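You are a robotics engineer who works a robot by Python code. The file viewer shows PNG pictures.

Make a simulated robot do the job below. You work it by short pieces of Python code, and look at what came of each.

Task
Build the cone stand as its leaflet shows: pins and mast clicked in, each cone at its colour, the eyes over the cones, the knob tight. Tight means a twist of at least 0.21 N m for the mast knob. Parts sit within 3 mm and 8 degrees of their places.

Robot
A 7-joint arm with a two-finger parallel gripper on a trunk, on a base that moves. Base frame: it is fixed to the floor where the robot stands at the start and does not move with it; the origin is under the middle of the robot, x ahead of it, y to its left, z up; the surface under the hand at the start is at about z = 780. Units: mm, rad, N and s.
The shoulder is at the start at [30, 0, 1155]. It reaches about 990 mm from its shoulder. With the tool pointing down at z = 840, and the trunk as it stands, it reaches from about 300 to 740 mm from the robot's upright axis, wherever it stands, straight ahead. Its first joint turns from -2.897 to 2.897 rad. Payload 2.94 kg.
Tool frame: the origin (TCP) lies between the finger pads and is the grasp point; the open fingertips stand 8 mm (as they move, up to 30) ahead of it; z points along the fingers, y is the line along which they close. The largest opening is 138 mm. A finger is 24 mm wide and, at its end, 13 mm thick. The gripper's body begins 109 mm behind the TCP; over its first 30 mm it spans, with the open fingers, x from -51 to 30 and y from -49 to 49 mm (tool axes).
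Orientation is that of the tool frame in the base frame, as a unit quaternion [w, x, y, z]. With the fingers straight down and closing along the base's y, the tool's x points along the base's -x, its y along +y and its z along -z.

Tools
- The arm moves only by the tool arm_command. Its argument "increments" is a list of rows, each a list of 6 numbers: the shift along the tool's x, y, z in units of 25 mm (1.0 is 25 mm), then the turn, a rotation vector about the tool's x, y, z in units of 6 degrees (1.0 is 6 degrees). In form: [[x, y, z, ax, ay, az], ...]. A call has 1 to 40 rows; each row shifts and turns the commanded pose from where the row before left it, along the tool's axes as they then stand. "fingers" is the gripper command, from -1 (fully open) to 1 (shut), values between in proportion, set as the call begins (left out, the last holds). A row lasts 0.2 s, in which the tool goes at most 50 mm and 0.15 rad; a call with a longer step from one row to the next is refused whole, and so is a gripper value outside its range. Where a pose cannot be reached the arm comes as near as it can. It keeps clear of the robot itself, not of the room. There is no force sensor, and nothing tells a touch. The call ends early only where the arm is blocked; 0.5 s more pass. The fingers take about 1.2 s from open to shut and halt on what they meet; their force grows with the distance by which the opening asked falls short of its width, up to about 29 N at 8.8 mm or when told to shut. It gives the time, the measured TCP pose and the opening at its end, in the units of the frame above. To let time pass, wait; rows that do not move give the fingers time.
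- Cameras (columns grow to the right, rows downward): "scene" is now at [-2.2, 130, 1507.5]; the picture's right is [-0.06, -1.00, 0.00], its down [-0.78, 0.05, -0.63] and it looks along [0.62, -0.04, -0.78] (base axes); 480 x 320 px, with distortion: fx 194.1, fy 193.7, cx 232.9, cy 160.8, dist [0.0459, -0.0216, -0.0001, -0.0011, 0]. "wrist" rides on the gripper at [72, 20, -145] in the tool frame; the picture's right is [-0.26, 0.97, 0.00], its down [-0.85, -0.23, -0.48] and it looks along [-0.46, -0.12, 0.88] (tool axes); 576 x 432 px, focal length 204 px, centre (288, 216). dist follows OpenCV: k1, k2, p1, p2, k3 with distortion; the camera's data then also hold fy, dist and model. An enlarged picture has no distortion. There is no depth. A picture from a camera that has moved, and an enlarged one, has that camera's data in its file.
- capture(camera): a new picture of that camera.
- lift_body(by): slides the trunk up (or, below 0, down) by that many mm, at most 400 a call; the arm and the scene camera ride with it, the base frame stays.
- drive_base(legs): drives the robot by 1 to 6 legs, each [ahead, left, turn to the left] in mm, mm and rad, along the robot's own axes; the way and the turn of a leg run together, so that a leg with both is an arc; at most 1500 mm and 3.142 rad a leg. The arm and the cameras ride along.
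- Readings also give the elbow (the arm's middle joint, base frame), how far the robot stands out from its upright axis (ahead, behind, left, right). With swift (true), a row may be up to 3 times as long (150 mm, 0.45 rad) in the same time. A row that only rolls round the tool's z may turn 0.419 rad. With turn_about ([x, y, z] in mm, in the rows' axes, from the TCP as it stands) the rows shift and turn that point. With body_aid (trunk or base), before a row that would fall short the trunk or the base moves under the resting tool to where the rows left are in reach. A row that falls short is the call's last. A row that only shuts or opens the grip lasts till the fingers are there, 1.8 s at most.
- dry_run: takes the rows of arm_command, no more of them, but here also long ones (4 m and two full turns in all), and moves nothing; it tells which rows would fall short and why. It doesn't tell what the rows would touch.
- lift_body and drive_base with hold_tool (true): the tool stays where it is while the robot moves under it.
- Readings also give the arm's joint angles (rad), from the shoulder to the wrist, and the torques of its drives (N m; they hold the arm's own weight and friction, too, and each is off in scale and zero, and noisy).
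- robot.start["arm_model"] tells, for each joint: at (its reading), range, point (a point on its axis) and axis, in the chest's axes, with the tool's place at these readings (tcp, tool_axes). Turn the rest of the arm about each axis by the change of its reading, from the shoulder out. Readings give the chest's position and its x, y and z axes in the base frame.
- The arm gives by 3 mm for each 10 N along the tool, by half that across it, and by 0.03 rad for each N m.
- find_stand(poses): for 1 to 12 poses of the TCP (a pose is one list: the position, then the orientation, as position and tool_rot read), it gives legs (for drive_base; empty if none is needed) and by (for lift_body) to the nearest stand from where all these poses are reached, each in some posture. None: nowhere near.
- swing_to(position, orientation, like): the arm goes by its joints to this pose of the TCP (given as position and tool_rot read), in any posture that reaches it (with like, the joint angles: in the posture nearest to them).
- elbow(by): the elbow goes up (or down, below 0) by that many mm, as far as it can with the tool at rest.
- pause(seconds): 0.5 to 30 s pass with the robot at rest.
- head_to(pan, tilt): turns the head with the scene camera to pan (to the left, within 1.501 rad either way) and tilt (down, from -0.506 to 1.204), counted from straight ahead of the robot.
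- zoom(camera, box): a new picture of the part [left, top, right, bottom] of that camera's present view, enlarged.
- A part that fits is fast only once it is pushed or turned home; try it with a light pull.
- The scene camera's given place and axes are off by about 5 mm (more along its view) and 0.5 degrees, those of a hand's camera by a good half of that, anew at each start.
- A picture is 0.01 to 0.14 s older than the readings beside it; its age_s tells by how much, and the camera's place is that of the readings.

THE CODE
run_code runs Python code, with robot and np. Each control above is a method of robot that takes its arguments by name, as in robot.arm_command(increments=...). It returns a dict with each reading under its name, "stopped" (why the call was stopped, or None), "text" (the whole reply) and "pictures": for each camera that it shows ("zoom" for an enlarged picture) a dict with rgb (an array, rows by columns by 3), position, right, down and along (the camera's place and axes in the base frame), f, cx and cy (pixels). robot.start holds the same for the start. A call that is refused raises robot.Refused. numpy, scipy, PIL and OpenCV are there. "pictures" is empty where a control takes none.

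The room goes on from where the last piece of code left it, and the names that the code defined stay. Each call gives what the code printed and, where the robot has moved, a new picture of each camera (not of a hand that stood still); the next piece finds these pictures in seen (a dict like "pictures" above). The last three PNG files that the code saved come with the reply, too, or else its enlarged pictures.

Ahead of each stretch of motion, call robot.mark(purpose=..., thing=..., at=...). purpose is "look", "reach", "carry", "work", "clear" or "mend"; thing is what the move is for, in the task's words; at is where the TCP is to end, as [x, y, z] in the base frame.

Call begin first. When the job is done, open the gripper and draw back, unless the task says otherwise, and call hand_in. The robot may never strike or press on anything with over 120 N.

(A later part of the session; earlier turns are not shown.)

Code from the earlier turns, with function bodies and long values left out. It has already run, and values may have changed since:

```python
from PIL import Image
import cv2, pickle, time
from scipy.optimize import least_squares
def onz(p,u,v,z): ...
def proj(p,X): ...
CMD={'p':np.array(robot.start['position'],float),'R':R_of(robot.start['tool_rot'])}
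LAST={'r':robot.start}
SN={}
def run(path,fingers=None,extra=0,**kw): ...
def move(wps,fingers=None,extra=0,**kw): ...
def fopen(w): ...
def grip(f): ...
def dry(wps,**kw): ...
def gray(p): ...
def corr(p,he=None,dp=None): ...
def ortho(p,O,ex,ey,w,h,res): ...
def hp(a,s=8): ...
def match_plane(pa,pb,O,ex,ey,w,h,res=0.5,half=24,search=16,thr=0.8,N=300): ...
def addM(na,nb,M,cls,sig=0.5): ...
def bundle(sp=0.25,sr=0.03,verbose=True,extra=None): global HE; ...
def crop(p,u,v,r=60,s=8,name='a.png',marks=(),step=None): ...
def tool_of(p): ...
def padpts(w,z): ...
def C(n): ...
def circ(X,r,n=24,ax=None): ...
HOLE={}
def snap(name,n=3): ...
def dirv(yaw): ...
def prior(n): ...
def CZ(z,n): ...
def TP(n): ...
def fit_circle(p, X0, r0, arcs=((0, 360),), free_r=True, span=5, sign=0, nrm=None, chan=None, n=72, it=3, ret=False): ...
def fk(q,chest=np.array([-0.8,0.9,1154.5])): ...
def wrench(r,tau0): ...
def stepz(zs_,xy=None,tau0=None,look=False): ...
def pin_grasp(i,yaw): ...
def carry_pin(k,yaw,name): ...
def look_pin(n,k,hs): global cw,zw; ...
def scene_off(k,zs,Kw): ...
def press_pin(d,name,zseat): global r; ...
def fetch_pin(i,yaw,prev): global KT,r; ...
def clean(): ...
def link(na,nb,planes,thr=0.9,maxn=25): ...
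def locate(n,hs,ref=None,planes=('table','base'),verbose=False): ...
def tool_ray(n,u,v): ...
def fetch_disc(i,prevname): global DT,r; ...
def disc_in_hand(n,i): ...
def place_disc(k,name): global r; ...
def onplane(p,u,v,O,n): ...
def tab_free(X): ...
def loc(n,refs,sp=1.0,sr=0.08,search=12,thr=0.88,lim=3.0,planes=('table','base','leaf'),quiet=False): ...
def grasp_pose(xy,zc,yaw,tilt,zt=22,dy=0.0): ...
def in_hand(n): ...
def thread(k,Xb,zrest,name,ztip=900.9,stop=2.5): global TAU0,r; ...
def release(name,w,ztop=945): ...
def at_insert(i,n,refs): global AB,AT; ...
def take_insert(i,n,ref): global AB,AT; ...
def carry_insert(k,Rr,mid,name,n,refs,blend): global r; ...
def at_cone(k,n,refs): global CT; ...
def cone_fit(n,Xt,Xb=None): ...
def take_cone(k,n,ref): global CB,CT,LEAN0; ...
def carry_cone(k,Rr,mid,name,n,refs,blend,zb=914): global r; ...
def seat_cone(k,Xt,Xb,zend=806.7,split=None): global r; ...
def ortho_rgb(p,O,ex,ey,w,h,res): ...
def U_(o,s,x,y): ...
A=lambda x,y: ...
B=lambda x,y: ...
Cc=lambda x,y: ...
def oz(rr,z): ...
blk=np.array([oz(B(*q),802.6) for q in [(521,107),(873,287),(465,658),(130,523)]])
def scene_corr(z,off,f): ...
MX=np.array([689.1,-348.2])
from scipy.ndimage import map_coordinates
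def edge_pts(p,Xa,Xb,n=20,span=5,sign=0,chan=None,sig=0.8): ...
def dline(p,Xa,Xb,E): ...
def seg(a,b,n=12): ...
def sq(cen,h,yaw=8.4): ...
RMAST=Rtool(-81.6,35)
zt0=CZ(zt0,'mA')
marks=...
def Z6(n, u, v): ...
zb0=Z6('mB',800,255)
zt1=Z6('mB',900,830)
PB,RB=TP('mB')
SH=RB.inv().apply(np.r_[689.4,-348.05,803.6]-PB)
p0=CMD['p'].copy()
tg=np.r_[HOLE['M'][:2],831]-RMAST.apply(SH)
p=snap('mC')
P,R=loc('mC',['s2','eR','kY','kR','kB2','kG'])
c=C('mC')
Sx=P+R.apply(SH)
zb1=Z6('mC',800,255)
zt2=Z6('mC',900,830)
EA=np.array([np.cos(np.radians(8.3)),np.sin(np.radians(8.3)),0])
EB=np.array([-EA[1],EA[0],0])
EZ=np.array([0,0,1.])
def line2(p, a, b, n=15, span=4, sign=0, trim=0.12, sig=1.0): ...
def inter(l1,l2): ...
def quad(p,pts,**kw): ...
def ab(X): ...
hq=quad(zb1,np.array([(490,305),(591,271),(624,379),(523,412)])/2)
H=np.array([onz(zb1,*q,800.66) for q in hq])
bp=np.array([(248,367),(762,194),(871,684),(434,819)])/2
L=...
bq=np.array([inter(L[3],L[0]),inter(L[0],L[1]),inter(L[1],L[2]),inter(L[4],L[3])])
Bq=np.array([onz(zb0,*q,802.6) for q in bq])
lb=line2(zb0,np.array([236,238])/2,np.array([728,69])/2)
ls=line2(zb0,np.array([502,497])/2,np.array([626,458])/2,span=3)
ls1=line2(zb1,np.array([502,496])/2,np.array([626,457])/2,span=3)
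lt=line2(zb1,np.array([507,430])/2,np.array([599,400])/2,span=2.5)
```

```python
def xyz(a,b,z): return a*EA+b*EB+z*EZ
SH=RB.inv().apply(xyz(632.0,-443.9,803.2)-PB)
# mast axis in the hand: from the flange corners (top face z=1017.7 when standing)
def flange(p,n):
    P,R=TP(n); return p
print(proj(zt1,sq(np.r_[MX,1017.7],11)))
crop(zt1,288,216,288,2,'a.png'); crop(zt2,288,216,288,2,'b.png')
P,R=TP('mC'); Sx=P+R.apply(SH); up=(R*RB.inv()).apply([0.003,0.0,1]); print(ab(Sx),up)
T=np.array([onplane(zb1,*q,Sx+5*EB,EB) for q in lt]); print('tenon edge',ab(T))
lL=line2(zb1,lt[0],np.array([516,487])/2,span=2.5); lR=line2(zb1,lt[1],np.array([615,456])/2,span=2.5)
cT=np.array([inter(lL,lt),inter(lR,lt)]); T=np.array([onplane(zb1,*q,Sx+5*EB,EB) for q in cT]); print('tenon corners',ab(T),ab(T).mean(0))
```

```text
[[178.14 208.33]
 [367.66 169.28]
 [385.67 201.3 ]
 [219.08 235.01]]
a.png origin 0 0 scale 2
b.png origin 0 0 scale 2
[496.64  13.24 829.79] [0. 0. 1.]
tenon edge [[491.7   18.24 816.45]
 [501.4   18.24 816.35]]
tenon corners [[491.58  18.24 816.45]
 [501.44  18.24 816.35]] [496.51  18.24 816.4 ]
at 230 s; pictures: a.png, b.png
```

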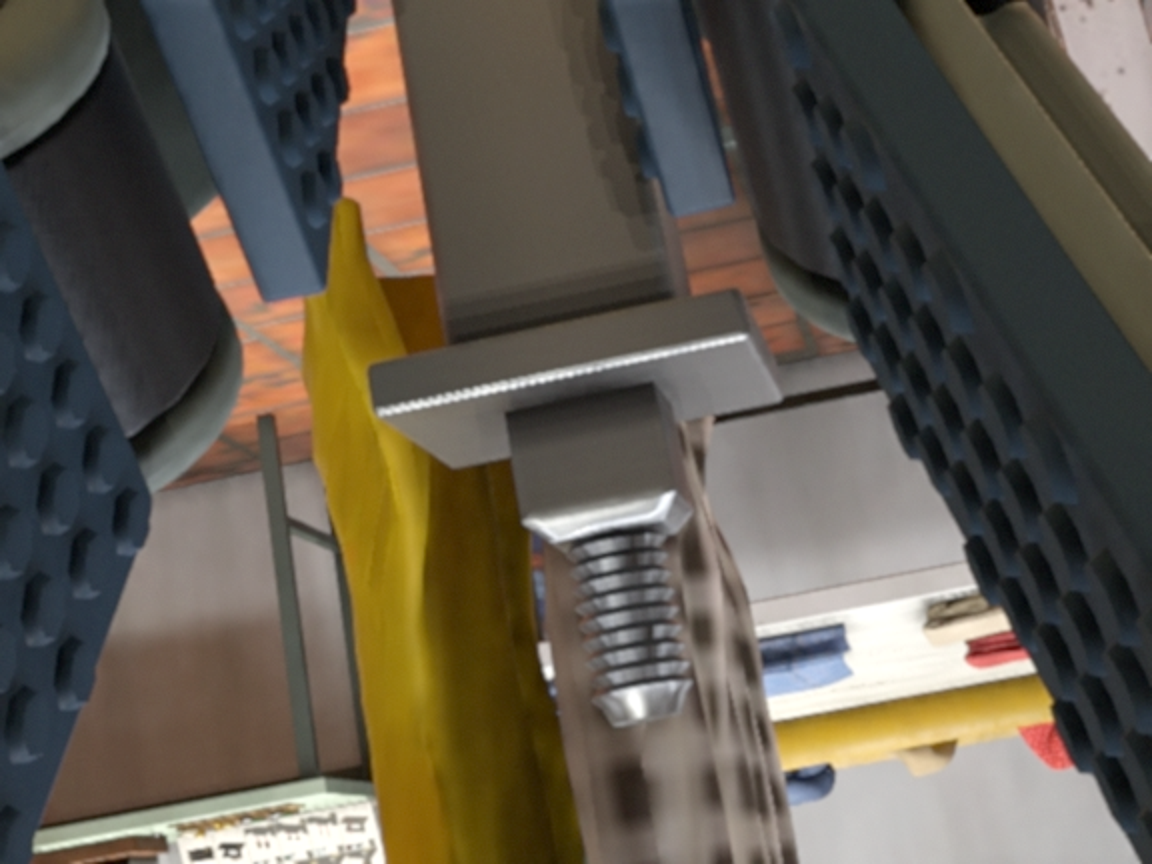

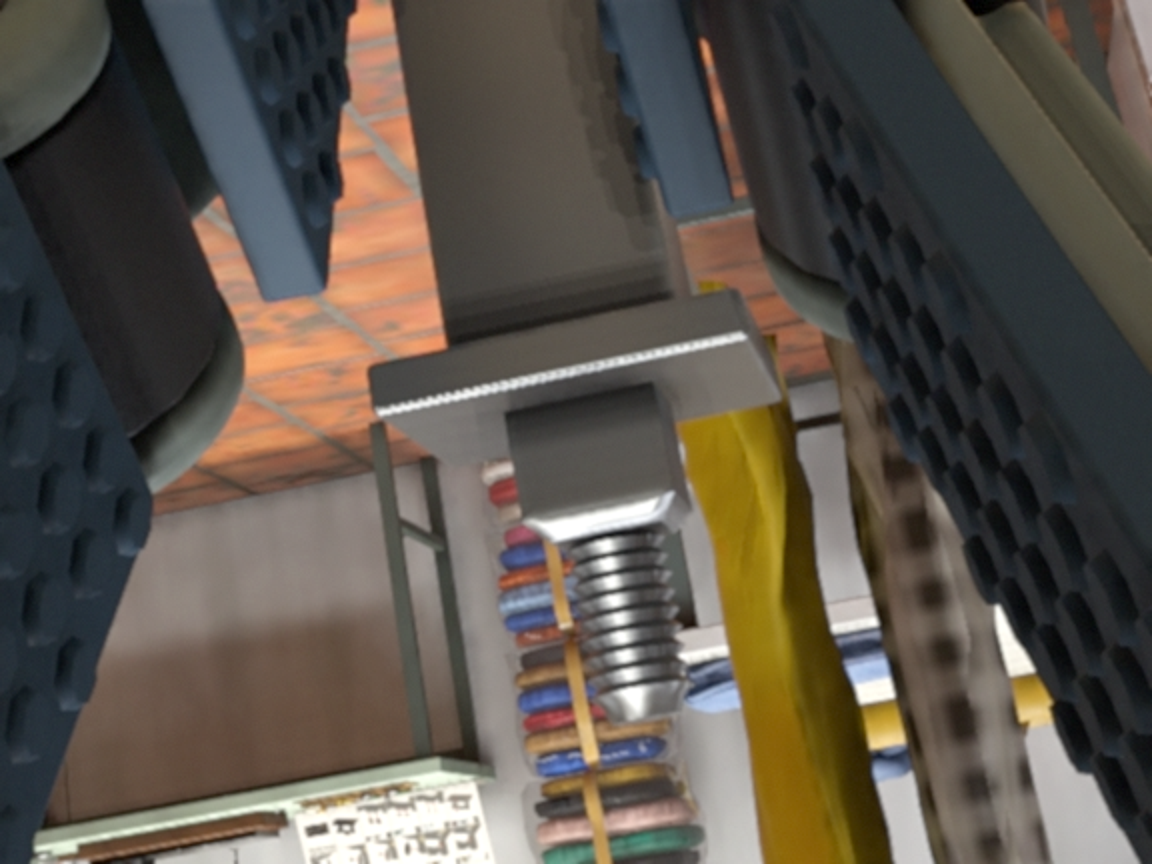

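```python
TEN=R.inv().apply(xyz(496.51,13.24,816.4)-P)
def mast_state(n,refs):
    p=snap(n); P,R=loc(n,refs); z=Z6(n,800,255); X=P+R.apply(TEN)
    l=line2(z,*lt,span=2.5); print('tenon edge shift px',l[0]-lt[0],l[1]-lt[1])
    Hm=sq(xyz(497.96,15.94,800.66),5.5,8.3); U=proj(z,Hm)
    lf=line2(z,U[0],U[1],span=3); ll=line2(z,U[0],U[0]+(U[3]-U[0])*0.35,span=3,n=8); lr=line2(z,U[1],U[1]+(U[2]-U[1])*0.35,span=3,n=8)
    cc=np.array([onz(z,*inter(lf,q),800.66) for q in (ll,lr)]); hc=cc.mean(0)-5.5*EB
    print('hole corners',ab(cc),'tenon',ab(X),'hole-tenon',ab(hc-X))
    crop(z,280,215,80,7,'a.png',[proj(z,sq(np.r_[X[:2],800.66],5,8.3)),U[:1],U[1:2]])
    return hc-X
p0=CMD['p'].copy(); tg=p0+1.45*EA+2.7*EB-11.0*EZ
r=run([(p0+(tg-p0)*np.array([0.6,0.6,0.35]),RMAST),(p0+(tg-p0)*np.array([1,1,0.75]),RMAST),(tg,RMAST)],extra=1)
d=mast_state('mD',['mC','eR','kY'])
```

```text
t 230.7 pos [490.7, 97.8, 985.1] err [-0.34 -0.61 -0.49] rot err [-0.07 -0.04 -0.14] grip 13.9 stopped None q [-0.869, 0.536, -0.476, 1.967, -0.401, 0.97, 2.227] chest z 1155.3
mD pts {'table': 52, 'base': 11, 'leaf': 2} dp [ 0.07 -1.96  0.2   0.06  0.09 -0.01] rms 0.7 P [490.7   96.14 985.43] P-cmd [-0.33 -2.27 -0.16] P-read [ 0.   -1.66  0.33] rot-cmd [ 0.01 -0.04 -0.01]
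tenon edge shift px [-0.34 -1.03] [-0.33 -0.99]
hole corners [[492.38  21.34 800.66]
 [503.45  21.38 800.66]] tenon [498.68  16.81 806.05] hole-tenon [-0.77 -0.95 -5.39]
a.png origin 200 155 scale 7
at 231 s; pictures: scene, wrist, a.png
```

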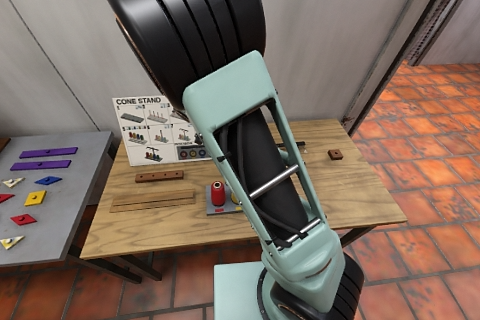

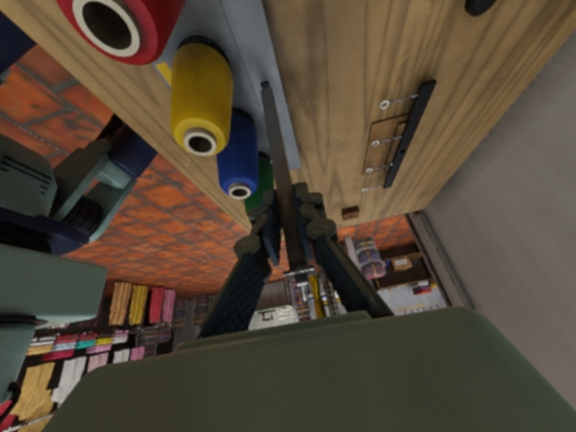

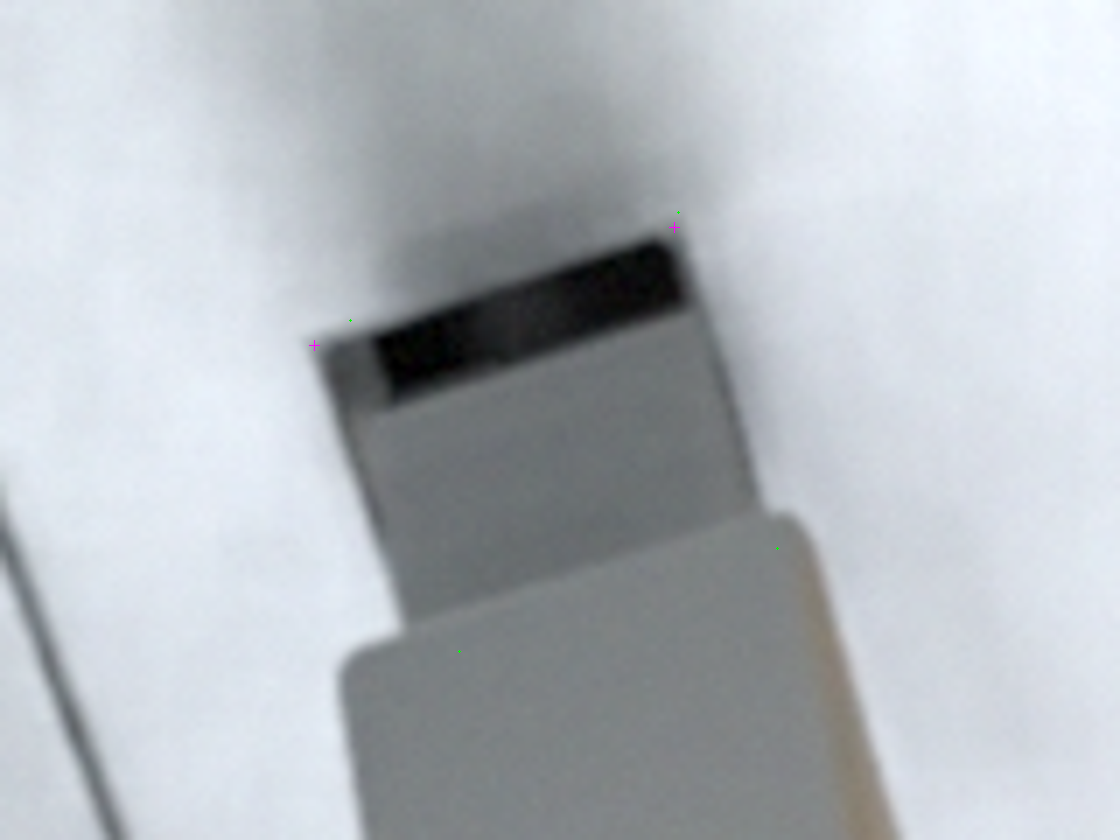

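```python
TAU0=np.array(LAST['r']['joint torques'])
p0=CMD['p'].copy(); tg=p0-0.75*EA-1.1*EB-3.0*EZ
r=run([(p0+(tg-p0)*np.array([0.8,0.8,0.5]),RMAST),(tg,RMAST)],extra=1); print(wrench(r,TAU0))
d=mast_state('mE',['mD','mC'])
```

```text
t 231.4 pos [488.9, 95.0, 982.7] err [-1.56 -2.21  0.11] rot err [-0.07 -0.04 -0.14] grip 13.9 stopped None q [-0.869, 0.538, -0.476, 1.974, -0.401, 0.963, 2.229] chest z 1155.3
[-0.2   0.15  0.7 ]
mE pts {'table': 50, 'base': 26, 'leaf': 4} dp [ 0.19 -1.33  0.18  0.08 -0.01  0.  ] rms 1.19 P [489.71  94.51 982.81] P-cmd [-0.74 -2.7   0.22] P-read [ 0.81 -0.49  0.11] rot-cmd [-0.05 -0.05 -0.02]
tenon edge shift px [-0.28 -0.84] [-0.29 -0.88]
hole corners [[492.48  21.31 800.66]
 [503.36  21.3  800.66]] tenon [497.49  15.15 803.43] hole-tenon [ 0.43  0.65 -2.77]
a.png origin 200 155 scale 7
at 231 s; pictures: scene, wrist, a.png
```

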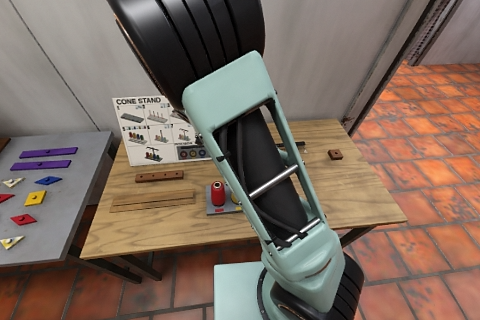

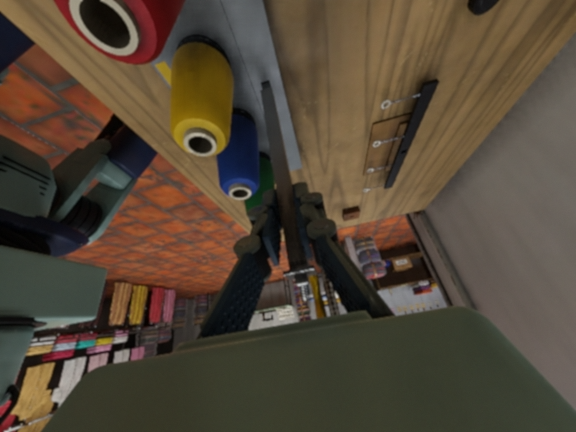

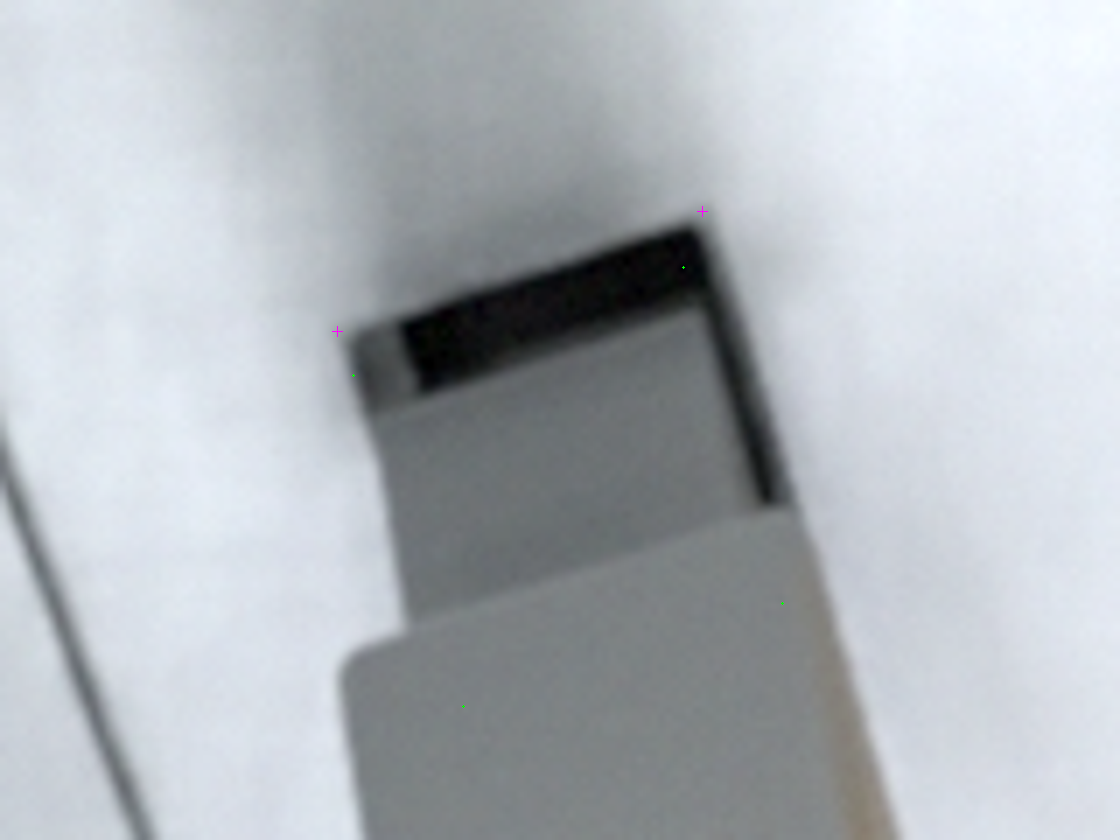

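```python
p0=CMD['p'].copy(); tg=p0+0.25*EA+0.3*EB-6.0*EZ
r=run([(p0+(tg-p0)*np.array([1,1,0.2]),RMAST),(p0+(tg-p0)*np.array([1,1,0.55]),RMAST),(tg,RMAST)]); print(wrench(r,TAU0))
d=mast_state('mF',['mD','mC'])
zt3=Z6('mF',900,830); crop(zt3,288,216,288,2,'b.png')
```

```text
t 232.3 pos [491.9, 96.0, 977.2] err [ 1.24 -1.54  0.61] rot err [-0.08  0.17 -0.04] grip 13.9 stopped None q [-0.843, 0.548, -0.445, 1.969, -0.414, 0.96, 2.243] chest z 1156.3
[ 0.14  0.34 -0.43]
mF pts {'table': 50, 'base': 20, 'leaf': 5} dp [-0.15 -1.68  0.64  0.14  0.13 -0.  ] rms 0.98 P [491.06  94.93 977.55] P-cmd [ 0.4  -2.61  0.96] P-read [-0.84 -1.07  0.35] rot-cmd [-0.01  0.12 -0.03]
tenon edge shift px [1.41 4.22] [1.42 4.25]
hole corners [[492.3   21.31 800.66]
 [503.66  21.38 800.66]] tenon [498.35  15.58 798.17] hole-tenon [-0.37  0.26  2.49]
a.png origin 200 155 scale 7
b.png origin 0 0 scale 2
at 232 s; pictures: scene, wrist, a.png, b.png
```

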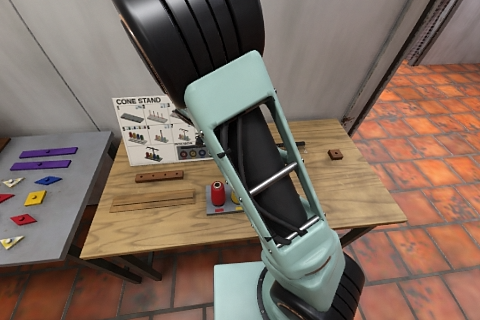

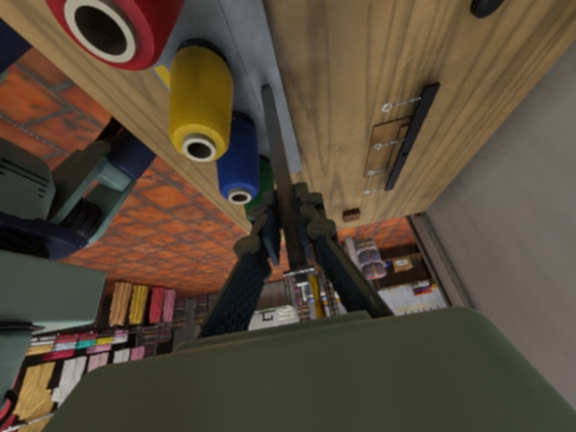

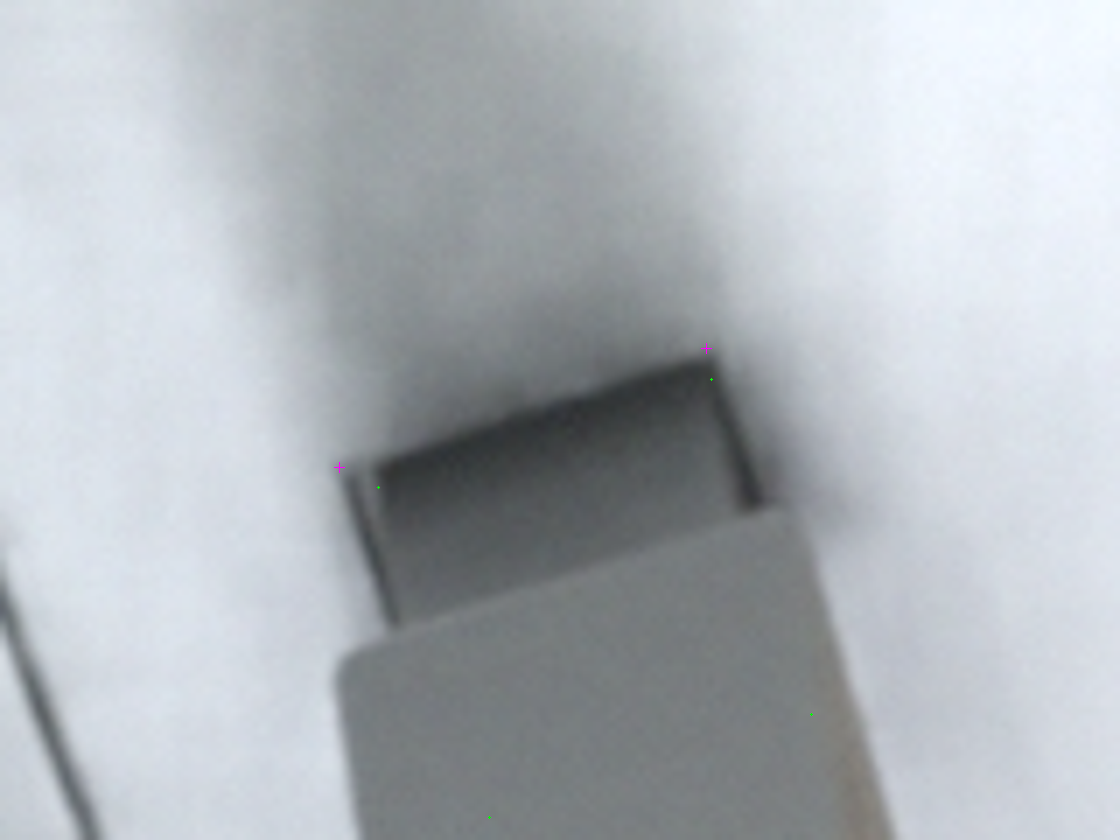

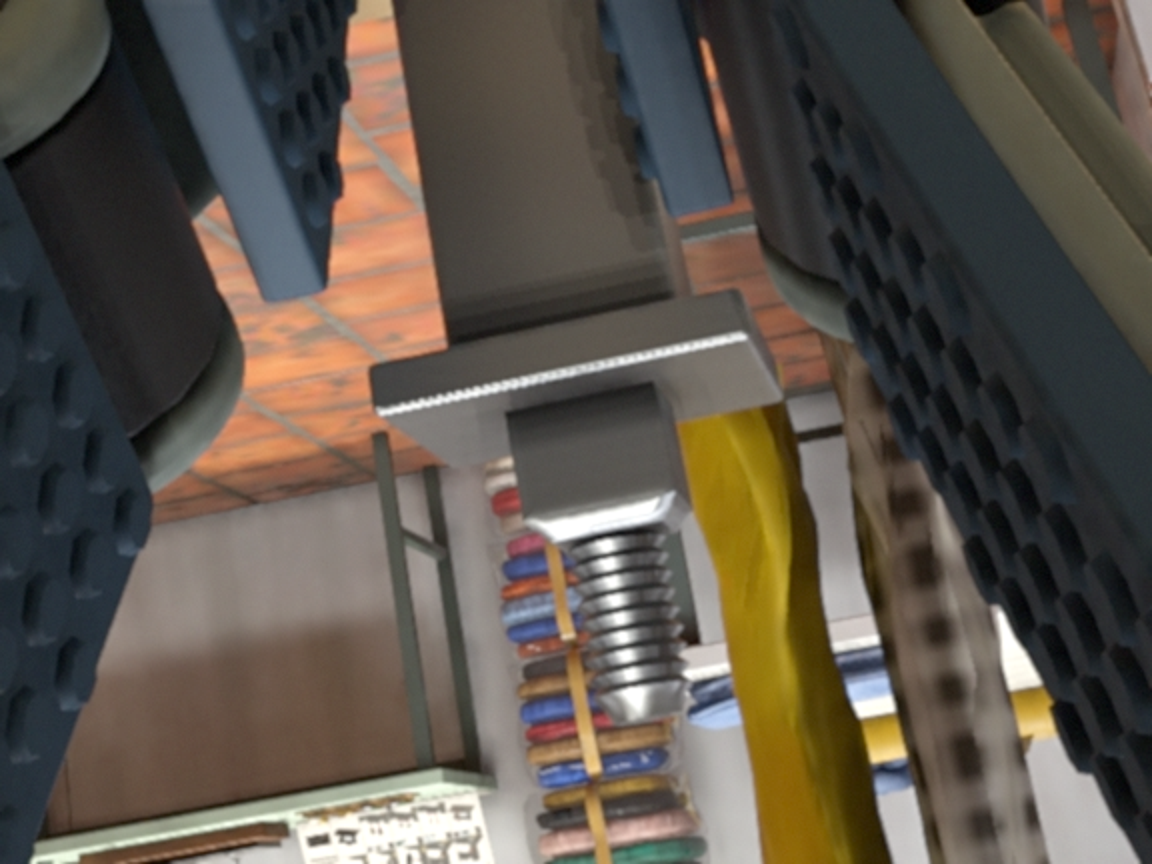

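```python
TAU0=np.array(LAST['r']['joint torques'])
xy=CMD['p'][:2]-0.15*EA[:2]; zseat=966.4
robot.mark(purpose='work',thing='press the mast home',at=[float(xy[0]),float(xy[1]),zseat])
r=run([(np.r_[xy,zseat+z],RMAST) for z in (7,3.5,0,-3,-6,-8)]); print('F',wrench(r,TAU0))
def mast_state2(n,refs):
    p=snap(n); p['free']=False; P,R=loc(n,refs); z=Z6(n,800,255); zt=Z6(n,900,830)
    l=line2(z,*ls1,span=3); print('shoulder shift px',l[0]-ls1[0],l[1]-ls1[1],'shoulder by hand',ab(P+R.apply(SH)),'by ray at b=22.7',ab(onplane(z,*((l[0]+l[1])/2),xyz(0,22.7,0),EB)))
    crop(z,280,235,80,7,'a.png',[proj(z,sq(xyz(497.96,15.94,800.66),7,8.3))]); crop(zt,288,216,288,2,'b.png'); return z,zt
zb4,zt4=mast_state2('mG',['mF','mC'])
```

```text
t 233.8 pos [489.8, 97.2, 966.9] err [-0.71 -0.32  8.5 ] rot err [-0.73 -0.13 -0.3 ] grip 13.9 stopped None q [-0.845, 0.578, -0.443, 1.969, -0.414, 0.941, 2.258] chest z 1155.0
F [  2.65   1.71 -21.17]
mG pts {'table': 50, 'base': 14, 'leaf': 3} dp [ 0.08 -1.77  1.1   0.1   0.07  0.01] rms 1.04 P [489.84  95.27 967.78] P-cmd [-0.67 -2.25  9.38] P-read [ 0.04 -1.93  0.88] rot-cmd [-0.42 -0.1  -0.13]
shoulder shift px [-0.48 -1.49] [0.11 0.35] shoulder by hand [497.8   14.77 801.85] by ray at b=22.7 [498.21  22.7  802.42]
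a.png origin 200 175 scale 7
b.png origin 0 0 scale 2
at 234 s; pictures: scene, wrist, a.png, b.png
```

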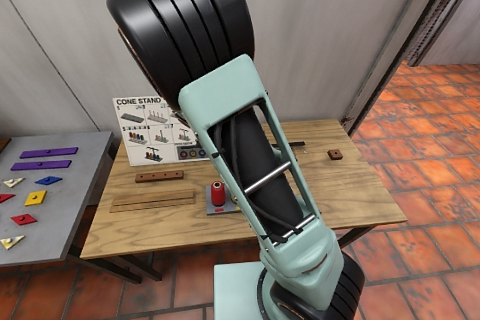

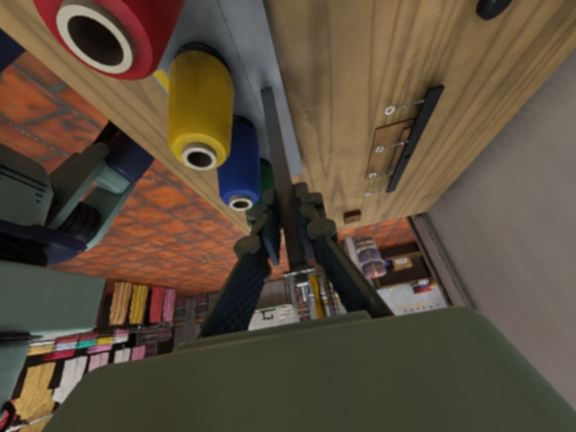

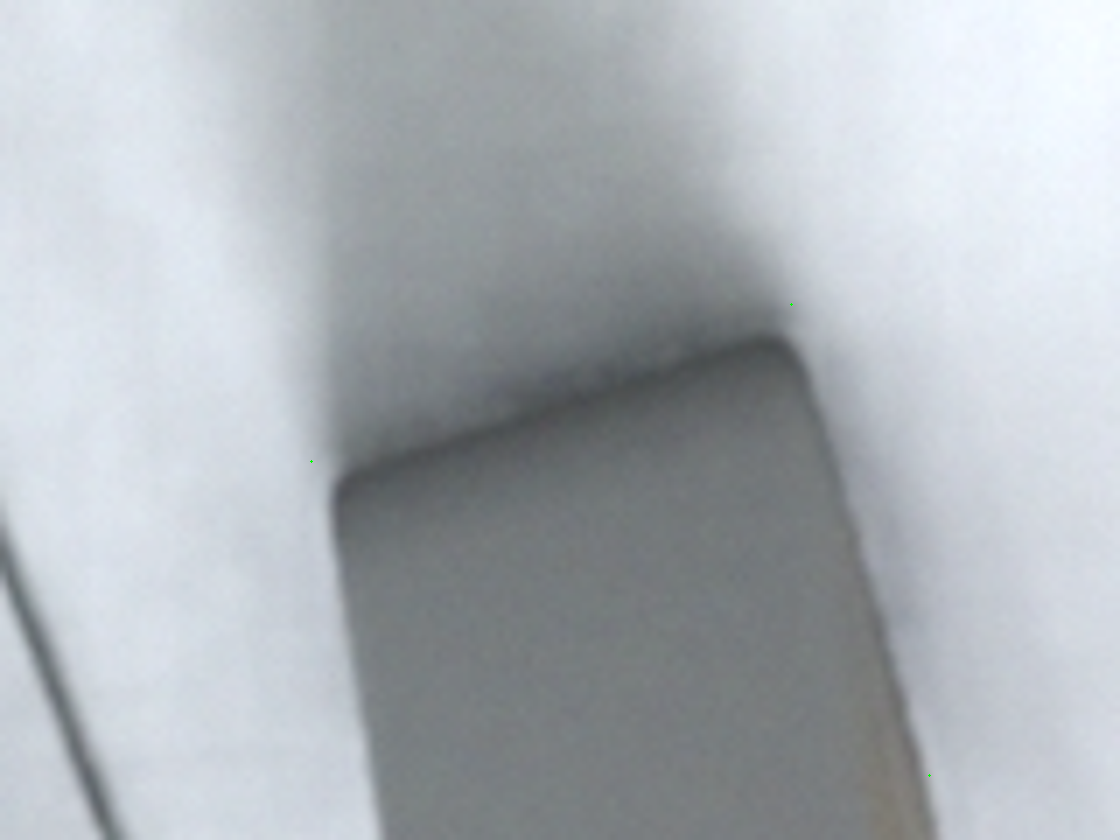

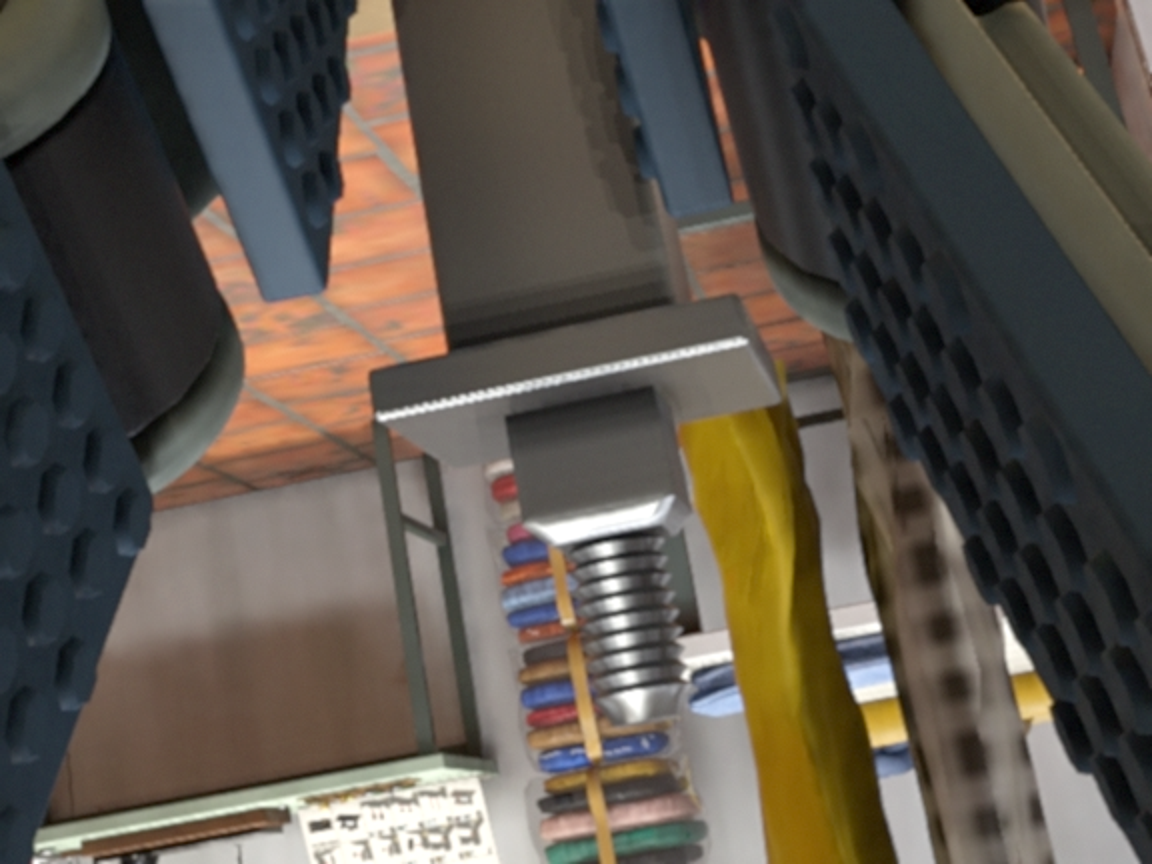

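```python
r=run([(np.r_[xy,zseat+z],RMAST) for z in (-10,-11.5)]); print('F',wrench(r,TAU0))
zb5,zt5=mast_state2('mH',['mG','mF','mC'])
for z in (zb4,zb5):
    l=line2(z,ls1[0]+[-0.3,0.5],ls1[1]+[-0.3,0.5],span=3,sign=-1); print(l,ab(onz(z,*((l[0]+l[1])/2),800.66)))
l=line2(zb0,ls1[0]+[-0.3,0.5],ls1[1]+[-0.3,0.5],span=3,sign=-1); print(l,ab(onz(zb0,*((l[0]+l[1])/2),802.6))-[631.64,-444,0])
```

```text
t 234.3 pos [489.7, 97.2, 966.9] err [-0.81 -0.32 12.  ] rot err [-0.67 -0.18 -0.19] grip 13.9 stopped None q [-0.846, 0.578, -0.445, 1.969, -0.415, 0.939, 2.264] chest z 1154.9
F [  0.42   3.05 -24.64]
mH pts {'table': 75, 'base': 38, 'leaf': 5} dp [ 0.36 -1.77  1.16  0.13  0.06 -0.06] rms 0.8 P [489.89  95.31 967.87] P-cmd [-0.62 -2.21 12.97] P-read [ 0.19 -1.89  0.97] rot-cmd [-0.48 -0.22 -0.16]
shoulder shift px [-0.63 -1.95] [-0.35 -1.07] shoulder by hand [498.16  14.61 801.95] by ray at b=22.7 [498.4   22.7  802.31]
a.png origin 200 175 scale 7
b.png origin 0 0 scale 2
(array([248.72, 242.33]), array([310.56, 222.32])) [497.98  22.42 800.66]
(array([251.59, 251.15]), array([312.74, 229.06])) [498.19  20.72 800.66]
(array([250.34, 247.35]), array([312.11, 227.11])) [  0.32   6.62 802.6 ]
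at 234 s; pictures: scene, wrist, a.png, b.png
```

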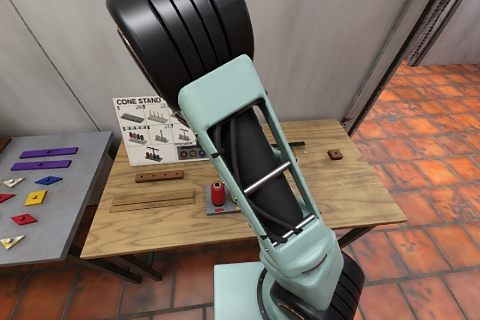

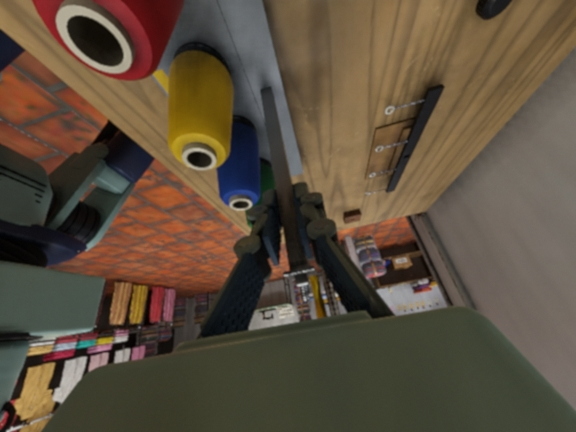

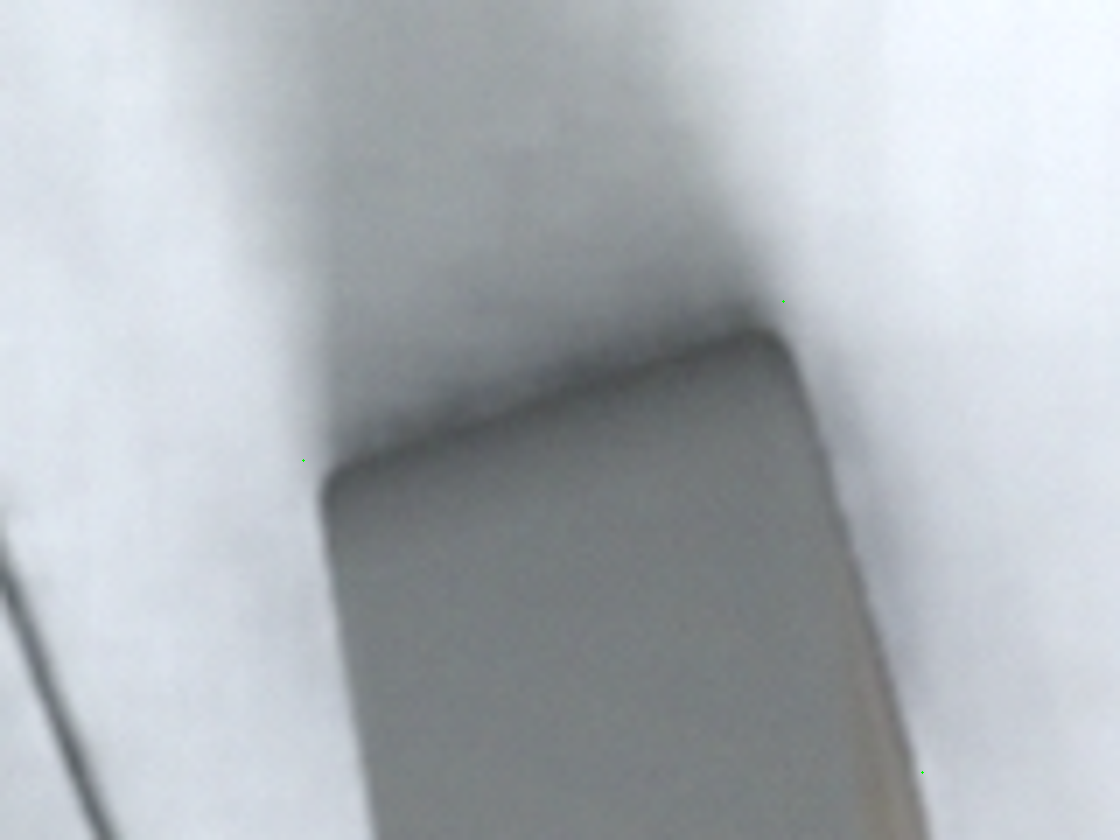

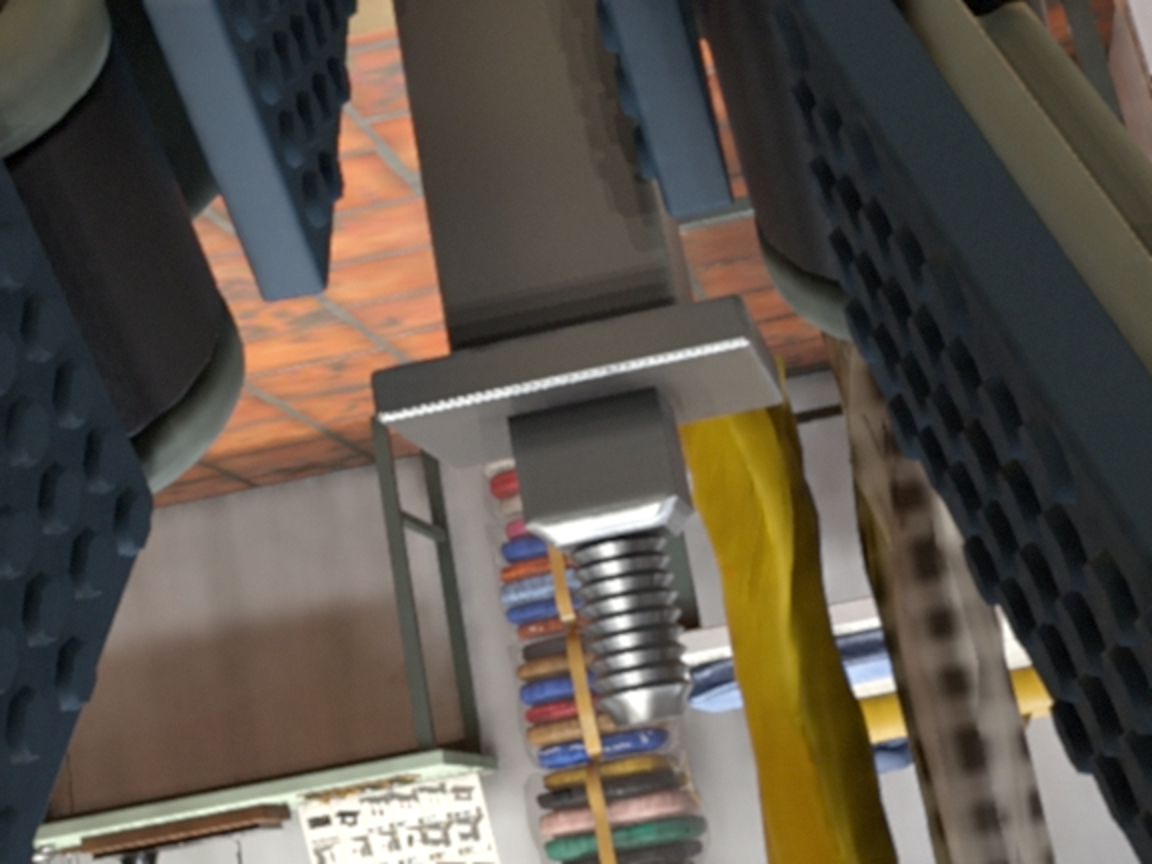

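```python
robot.mark(purpose='work',thing='light pull on the mast',at=[float(xy[0]),float(xy[1]),968.0])
r=run([(np.r_[xy,z],RMAST) for z in (959,964,968,970.0)],extra=1); print('pull F',wrench(r,TAU0))
zb6,zt6=mast_state2('mI',['mG','mF','mC'])
```

```text
t 235.4 pos [489.9, 97.0, 966.9] err [-0.61 -0.52 -3.1 ] rot err [-0.41  0.12 -0.11] grip 13.9 stopped None q [-0.845, 0.569, -0.447, 1.976, -0.412, 0.939, 2.255] chest z 1155.5
pull F [ 1.44 -0.09  5.86]
mI pts {'table': 75, 'base': 42, 'leaf': 4} dp [ 0.31 -2.11  0.48  0.06  0.03  0.02] rms 0.88 P [489.84  94.9  967.43] P-cmd [-0.67 -2.62 -2.57] P-read [-0.06 -2.1   0.53] rot-cmd [-0.18  0.09 -0.09]
shoulder shift px [-0.34 -1.04] [-0.52 -1.61] shoulder by hand [497.31  15.2  801.46] by ray at b=22.7 [497.69  22.7  801.32]
a.png origin 200 175 scale 7
b.png origin 0 0 scale 2
at 235 s; pictures: scene, wrist, a.png, b.png
```

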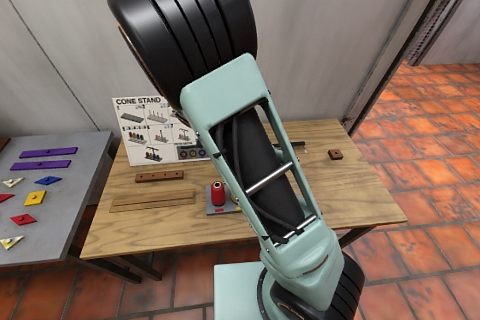

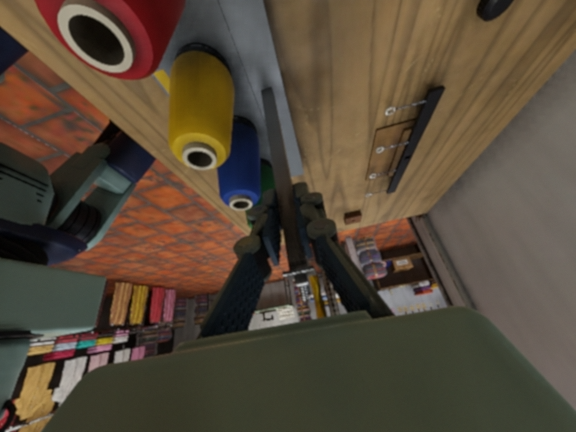

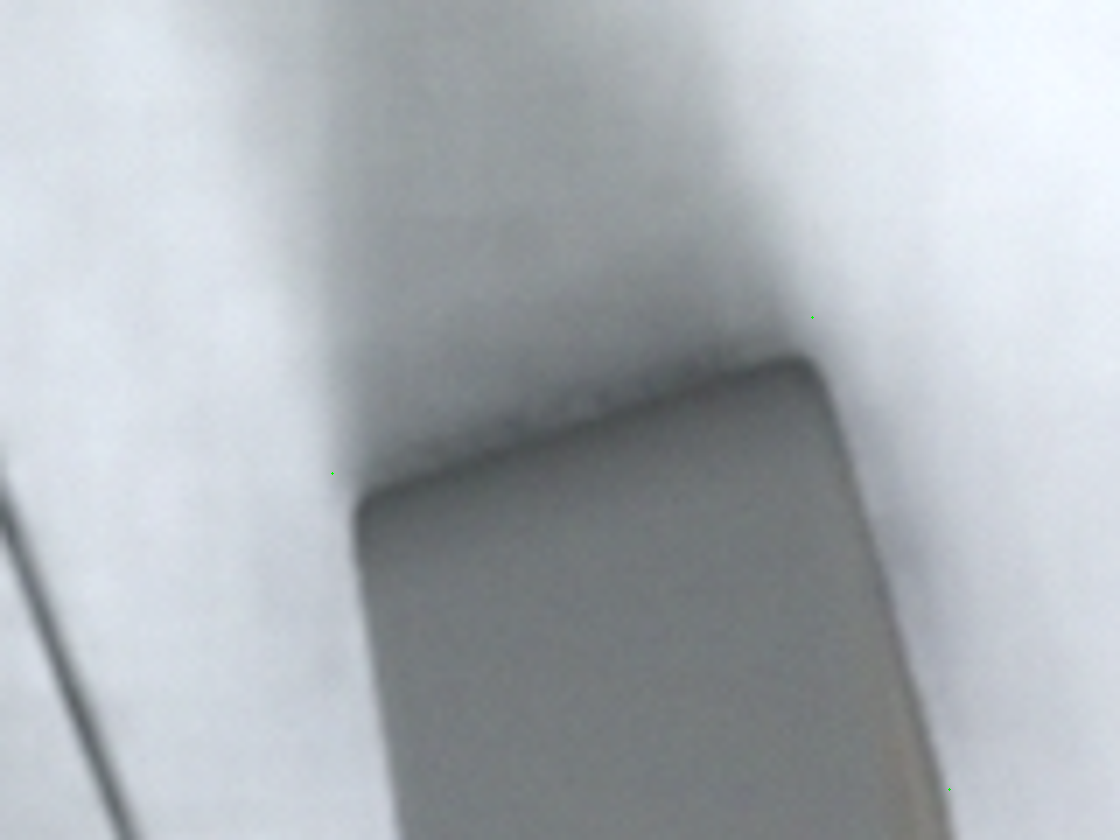

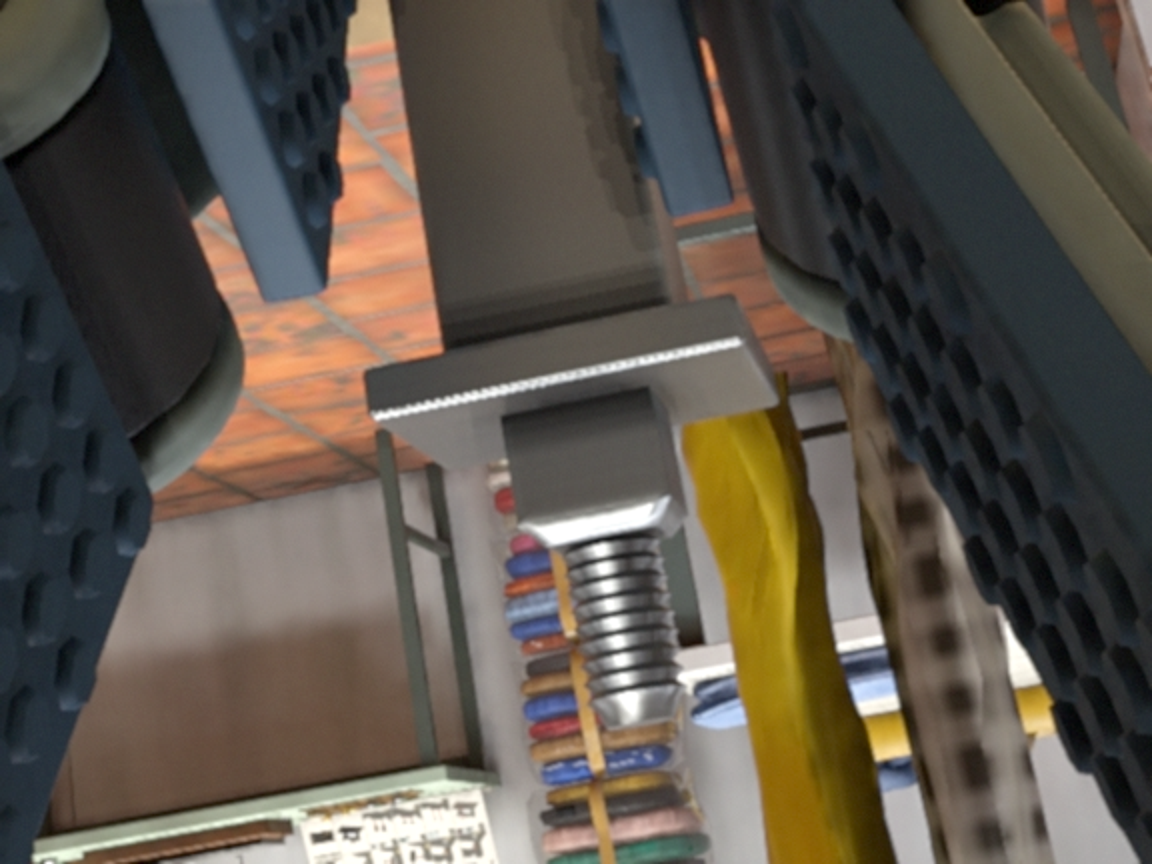

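```python
zbar=CZ(robot.zoom(camera='wrist',box=[345,75,505,195])['pictures']['zoom'],'mI'); crop(zbar,288,216,288,2,'a.png')
zbar2=Z6('mI',1240,380); crop(zbar2,288,216,288,2,'b.png')
BH=np.array([737.2,-79.1,801.6])
for n in SN:
    c=C(n); U=proj(c,BH); d=(BH-c['position'])@c['along']
    if d>20 and 0<U[0]<1728 and 0<U[1]<930: print(n,U.round(0),round(d),c['position'].round(0))
```

```text
a.png origin 0 0 scale 2
b.png origin 0 0 scale 2
start [887. 845.] 548 [ 329.    9. 1198.]
i1 [908. 863.] 431 [ 354.  -20. 1044.]
i1b [910. 877.] 426 [ 351.  -20. 1036.]
i1c [910. 888.] 415 [ 352.  -20. 1020.]
i1d [912. 891.] 412 [ 356.  -21. 1023.]
i1e [911. 898.] 409 [ 355.  -19. 1017.]
i1f [908. 870.] 422 [ 348.  -21. 1019.]
i2 [742. 906.] 434 [ 337.   45. 1033.]
i2b [741. 909.] 430 [ 339.   45. 1030.]
i3 [566. 912.] 425 [ 328.  110. 1034.]
i4 [338. 884.] 394 [ 318.  173. 1033.]
i4b [319. 910.] 379 [ 320.  172. 1015.]
e1 [332. 665.] 318 [ 421. -107. 1079.]
eB [178. 547.] 285 [ 410.  -29. 1076.]
s2 [374. 681.] 382 [ 414.  131. 1104.]
bR [417. 777.] 460 [ 306.  173. 1094.]
a2g [562. 481.] 158 [699.   3. 959.]
a2c [563. 481.] 158 [699.   2. 959.]
bY [597. 857.] 473 [ 335.  111. 1109.]
a3g [1640.  376.] 153 [ 578. -204.  960.]
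a3c [1641.  376.] 153 [ 578. -204.  960.]
bB [789. 853.] 486 [ 347.   55. 1111.]
bG [959. 819.] 467 [ 364.   -9. 1111.]
kG [1161.  754.] 437 [ 405.   24. 1149.]
kB [444. 702.] 413 [ 381.   -9. 1148.]
kB2 [322. 812.] 319 [ 382.   -8. 1042.]
kY [319. 647.] 395 [ 369.   70. 1150.]
kR [935. 731.] 624 [ 326.  300. 1100.]
kR2 [956. 830.] 559 [327. 298. 995.]
mC [1207.  437.] 405 [ 487.  236. 1072.]
mD [1208.  454.] 404 [ 489.  239. 1062.]
mE [1212.  454.] 401 [ 488.  238. 1059.]
mF [1215.  462.] 399 [ 489.  238. 1053.]
mG [1222.  469.] 394 [ 488.  239. 1043.]
mH [1221.  468.] 394 [ 488.  239. 1043.]
mI [1223.  472.] 394 [ 488.  238. 1043.]
at 235 s; pictures: a.png, b.png
```

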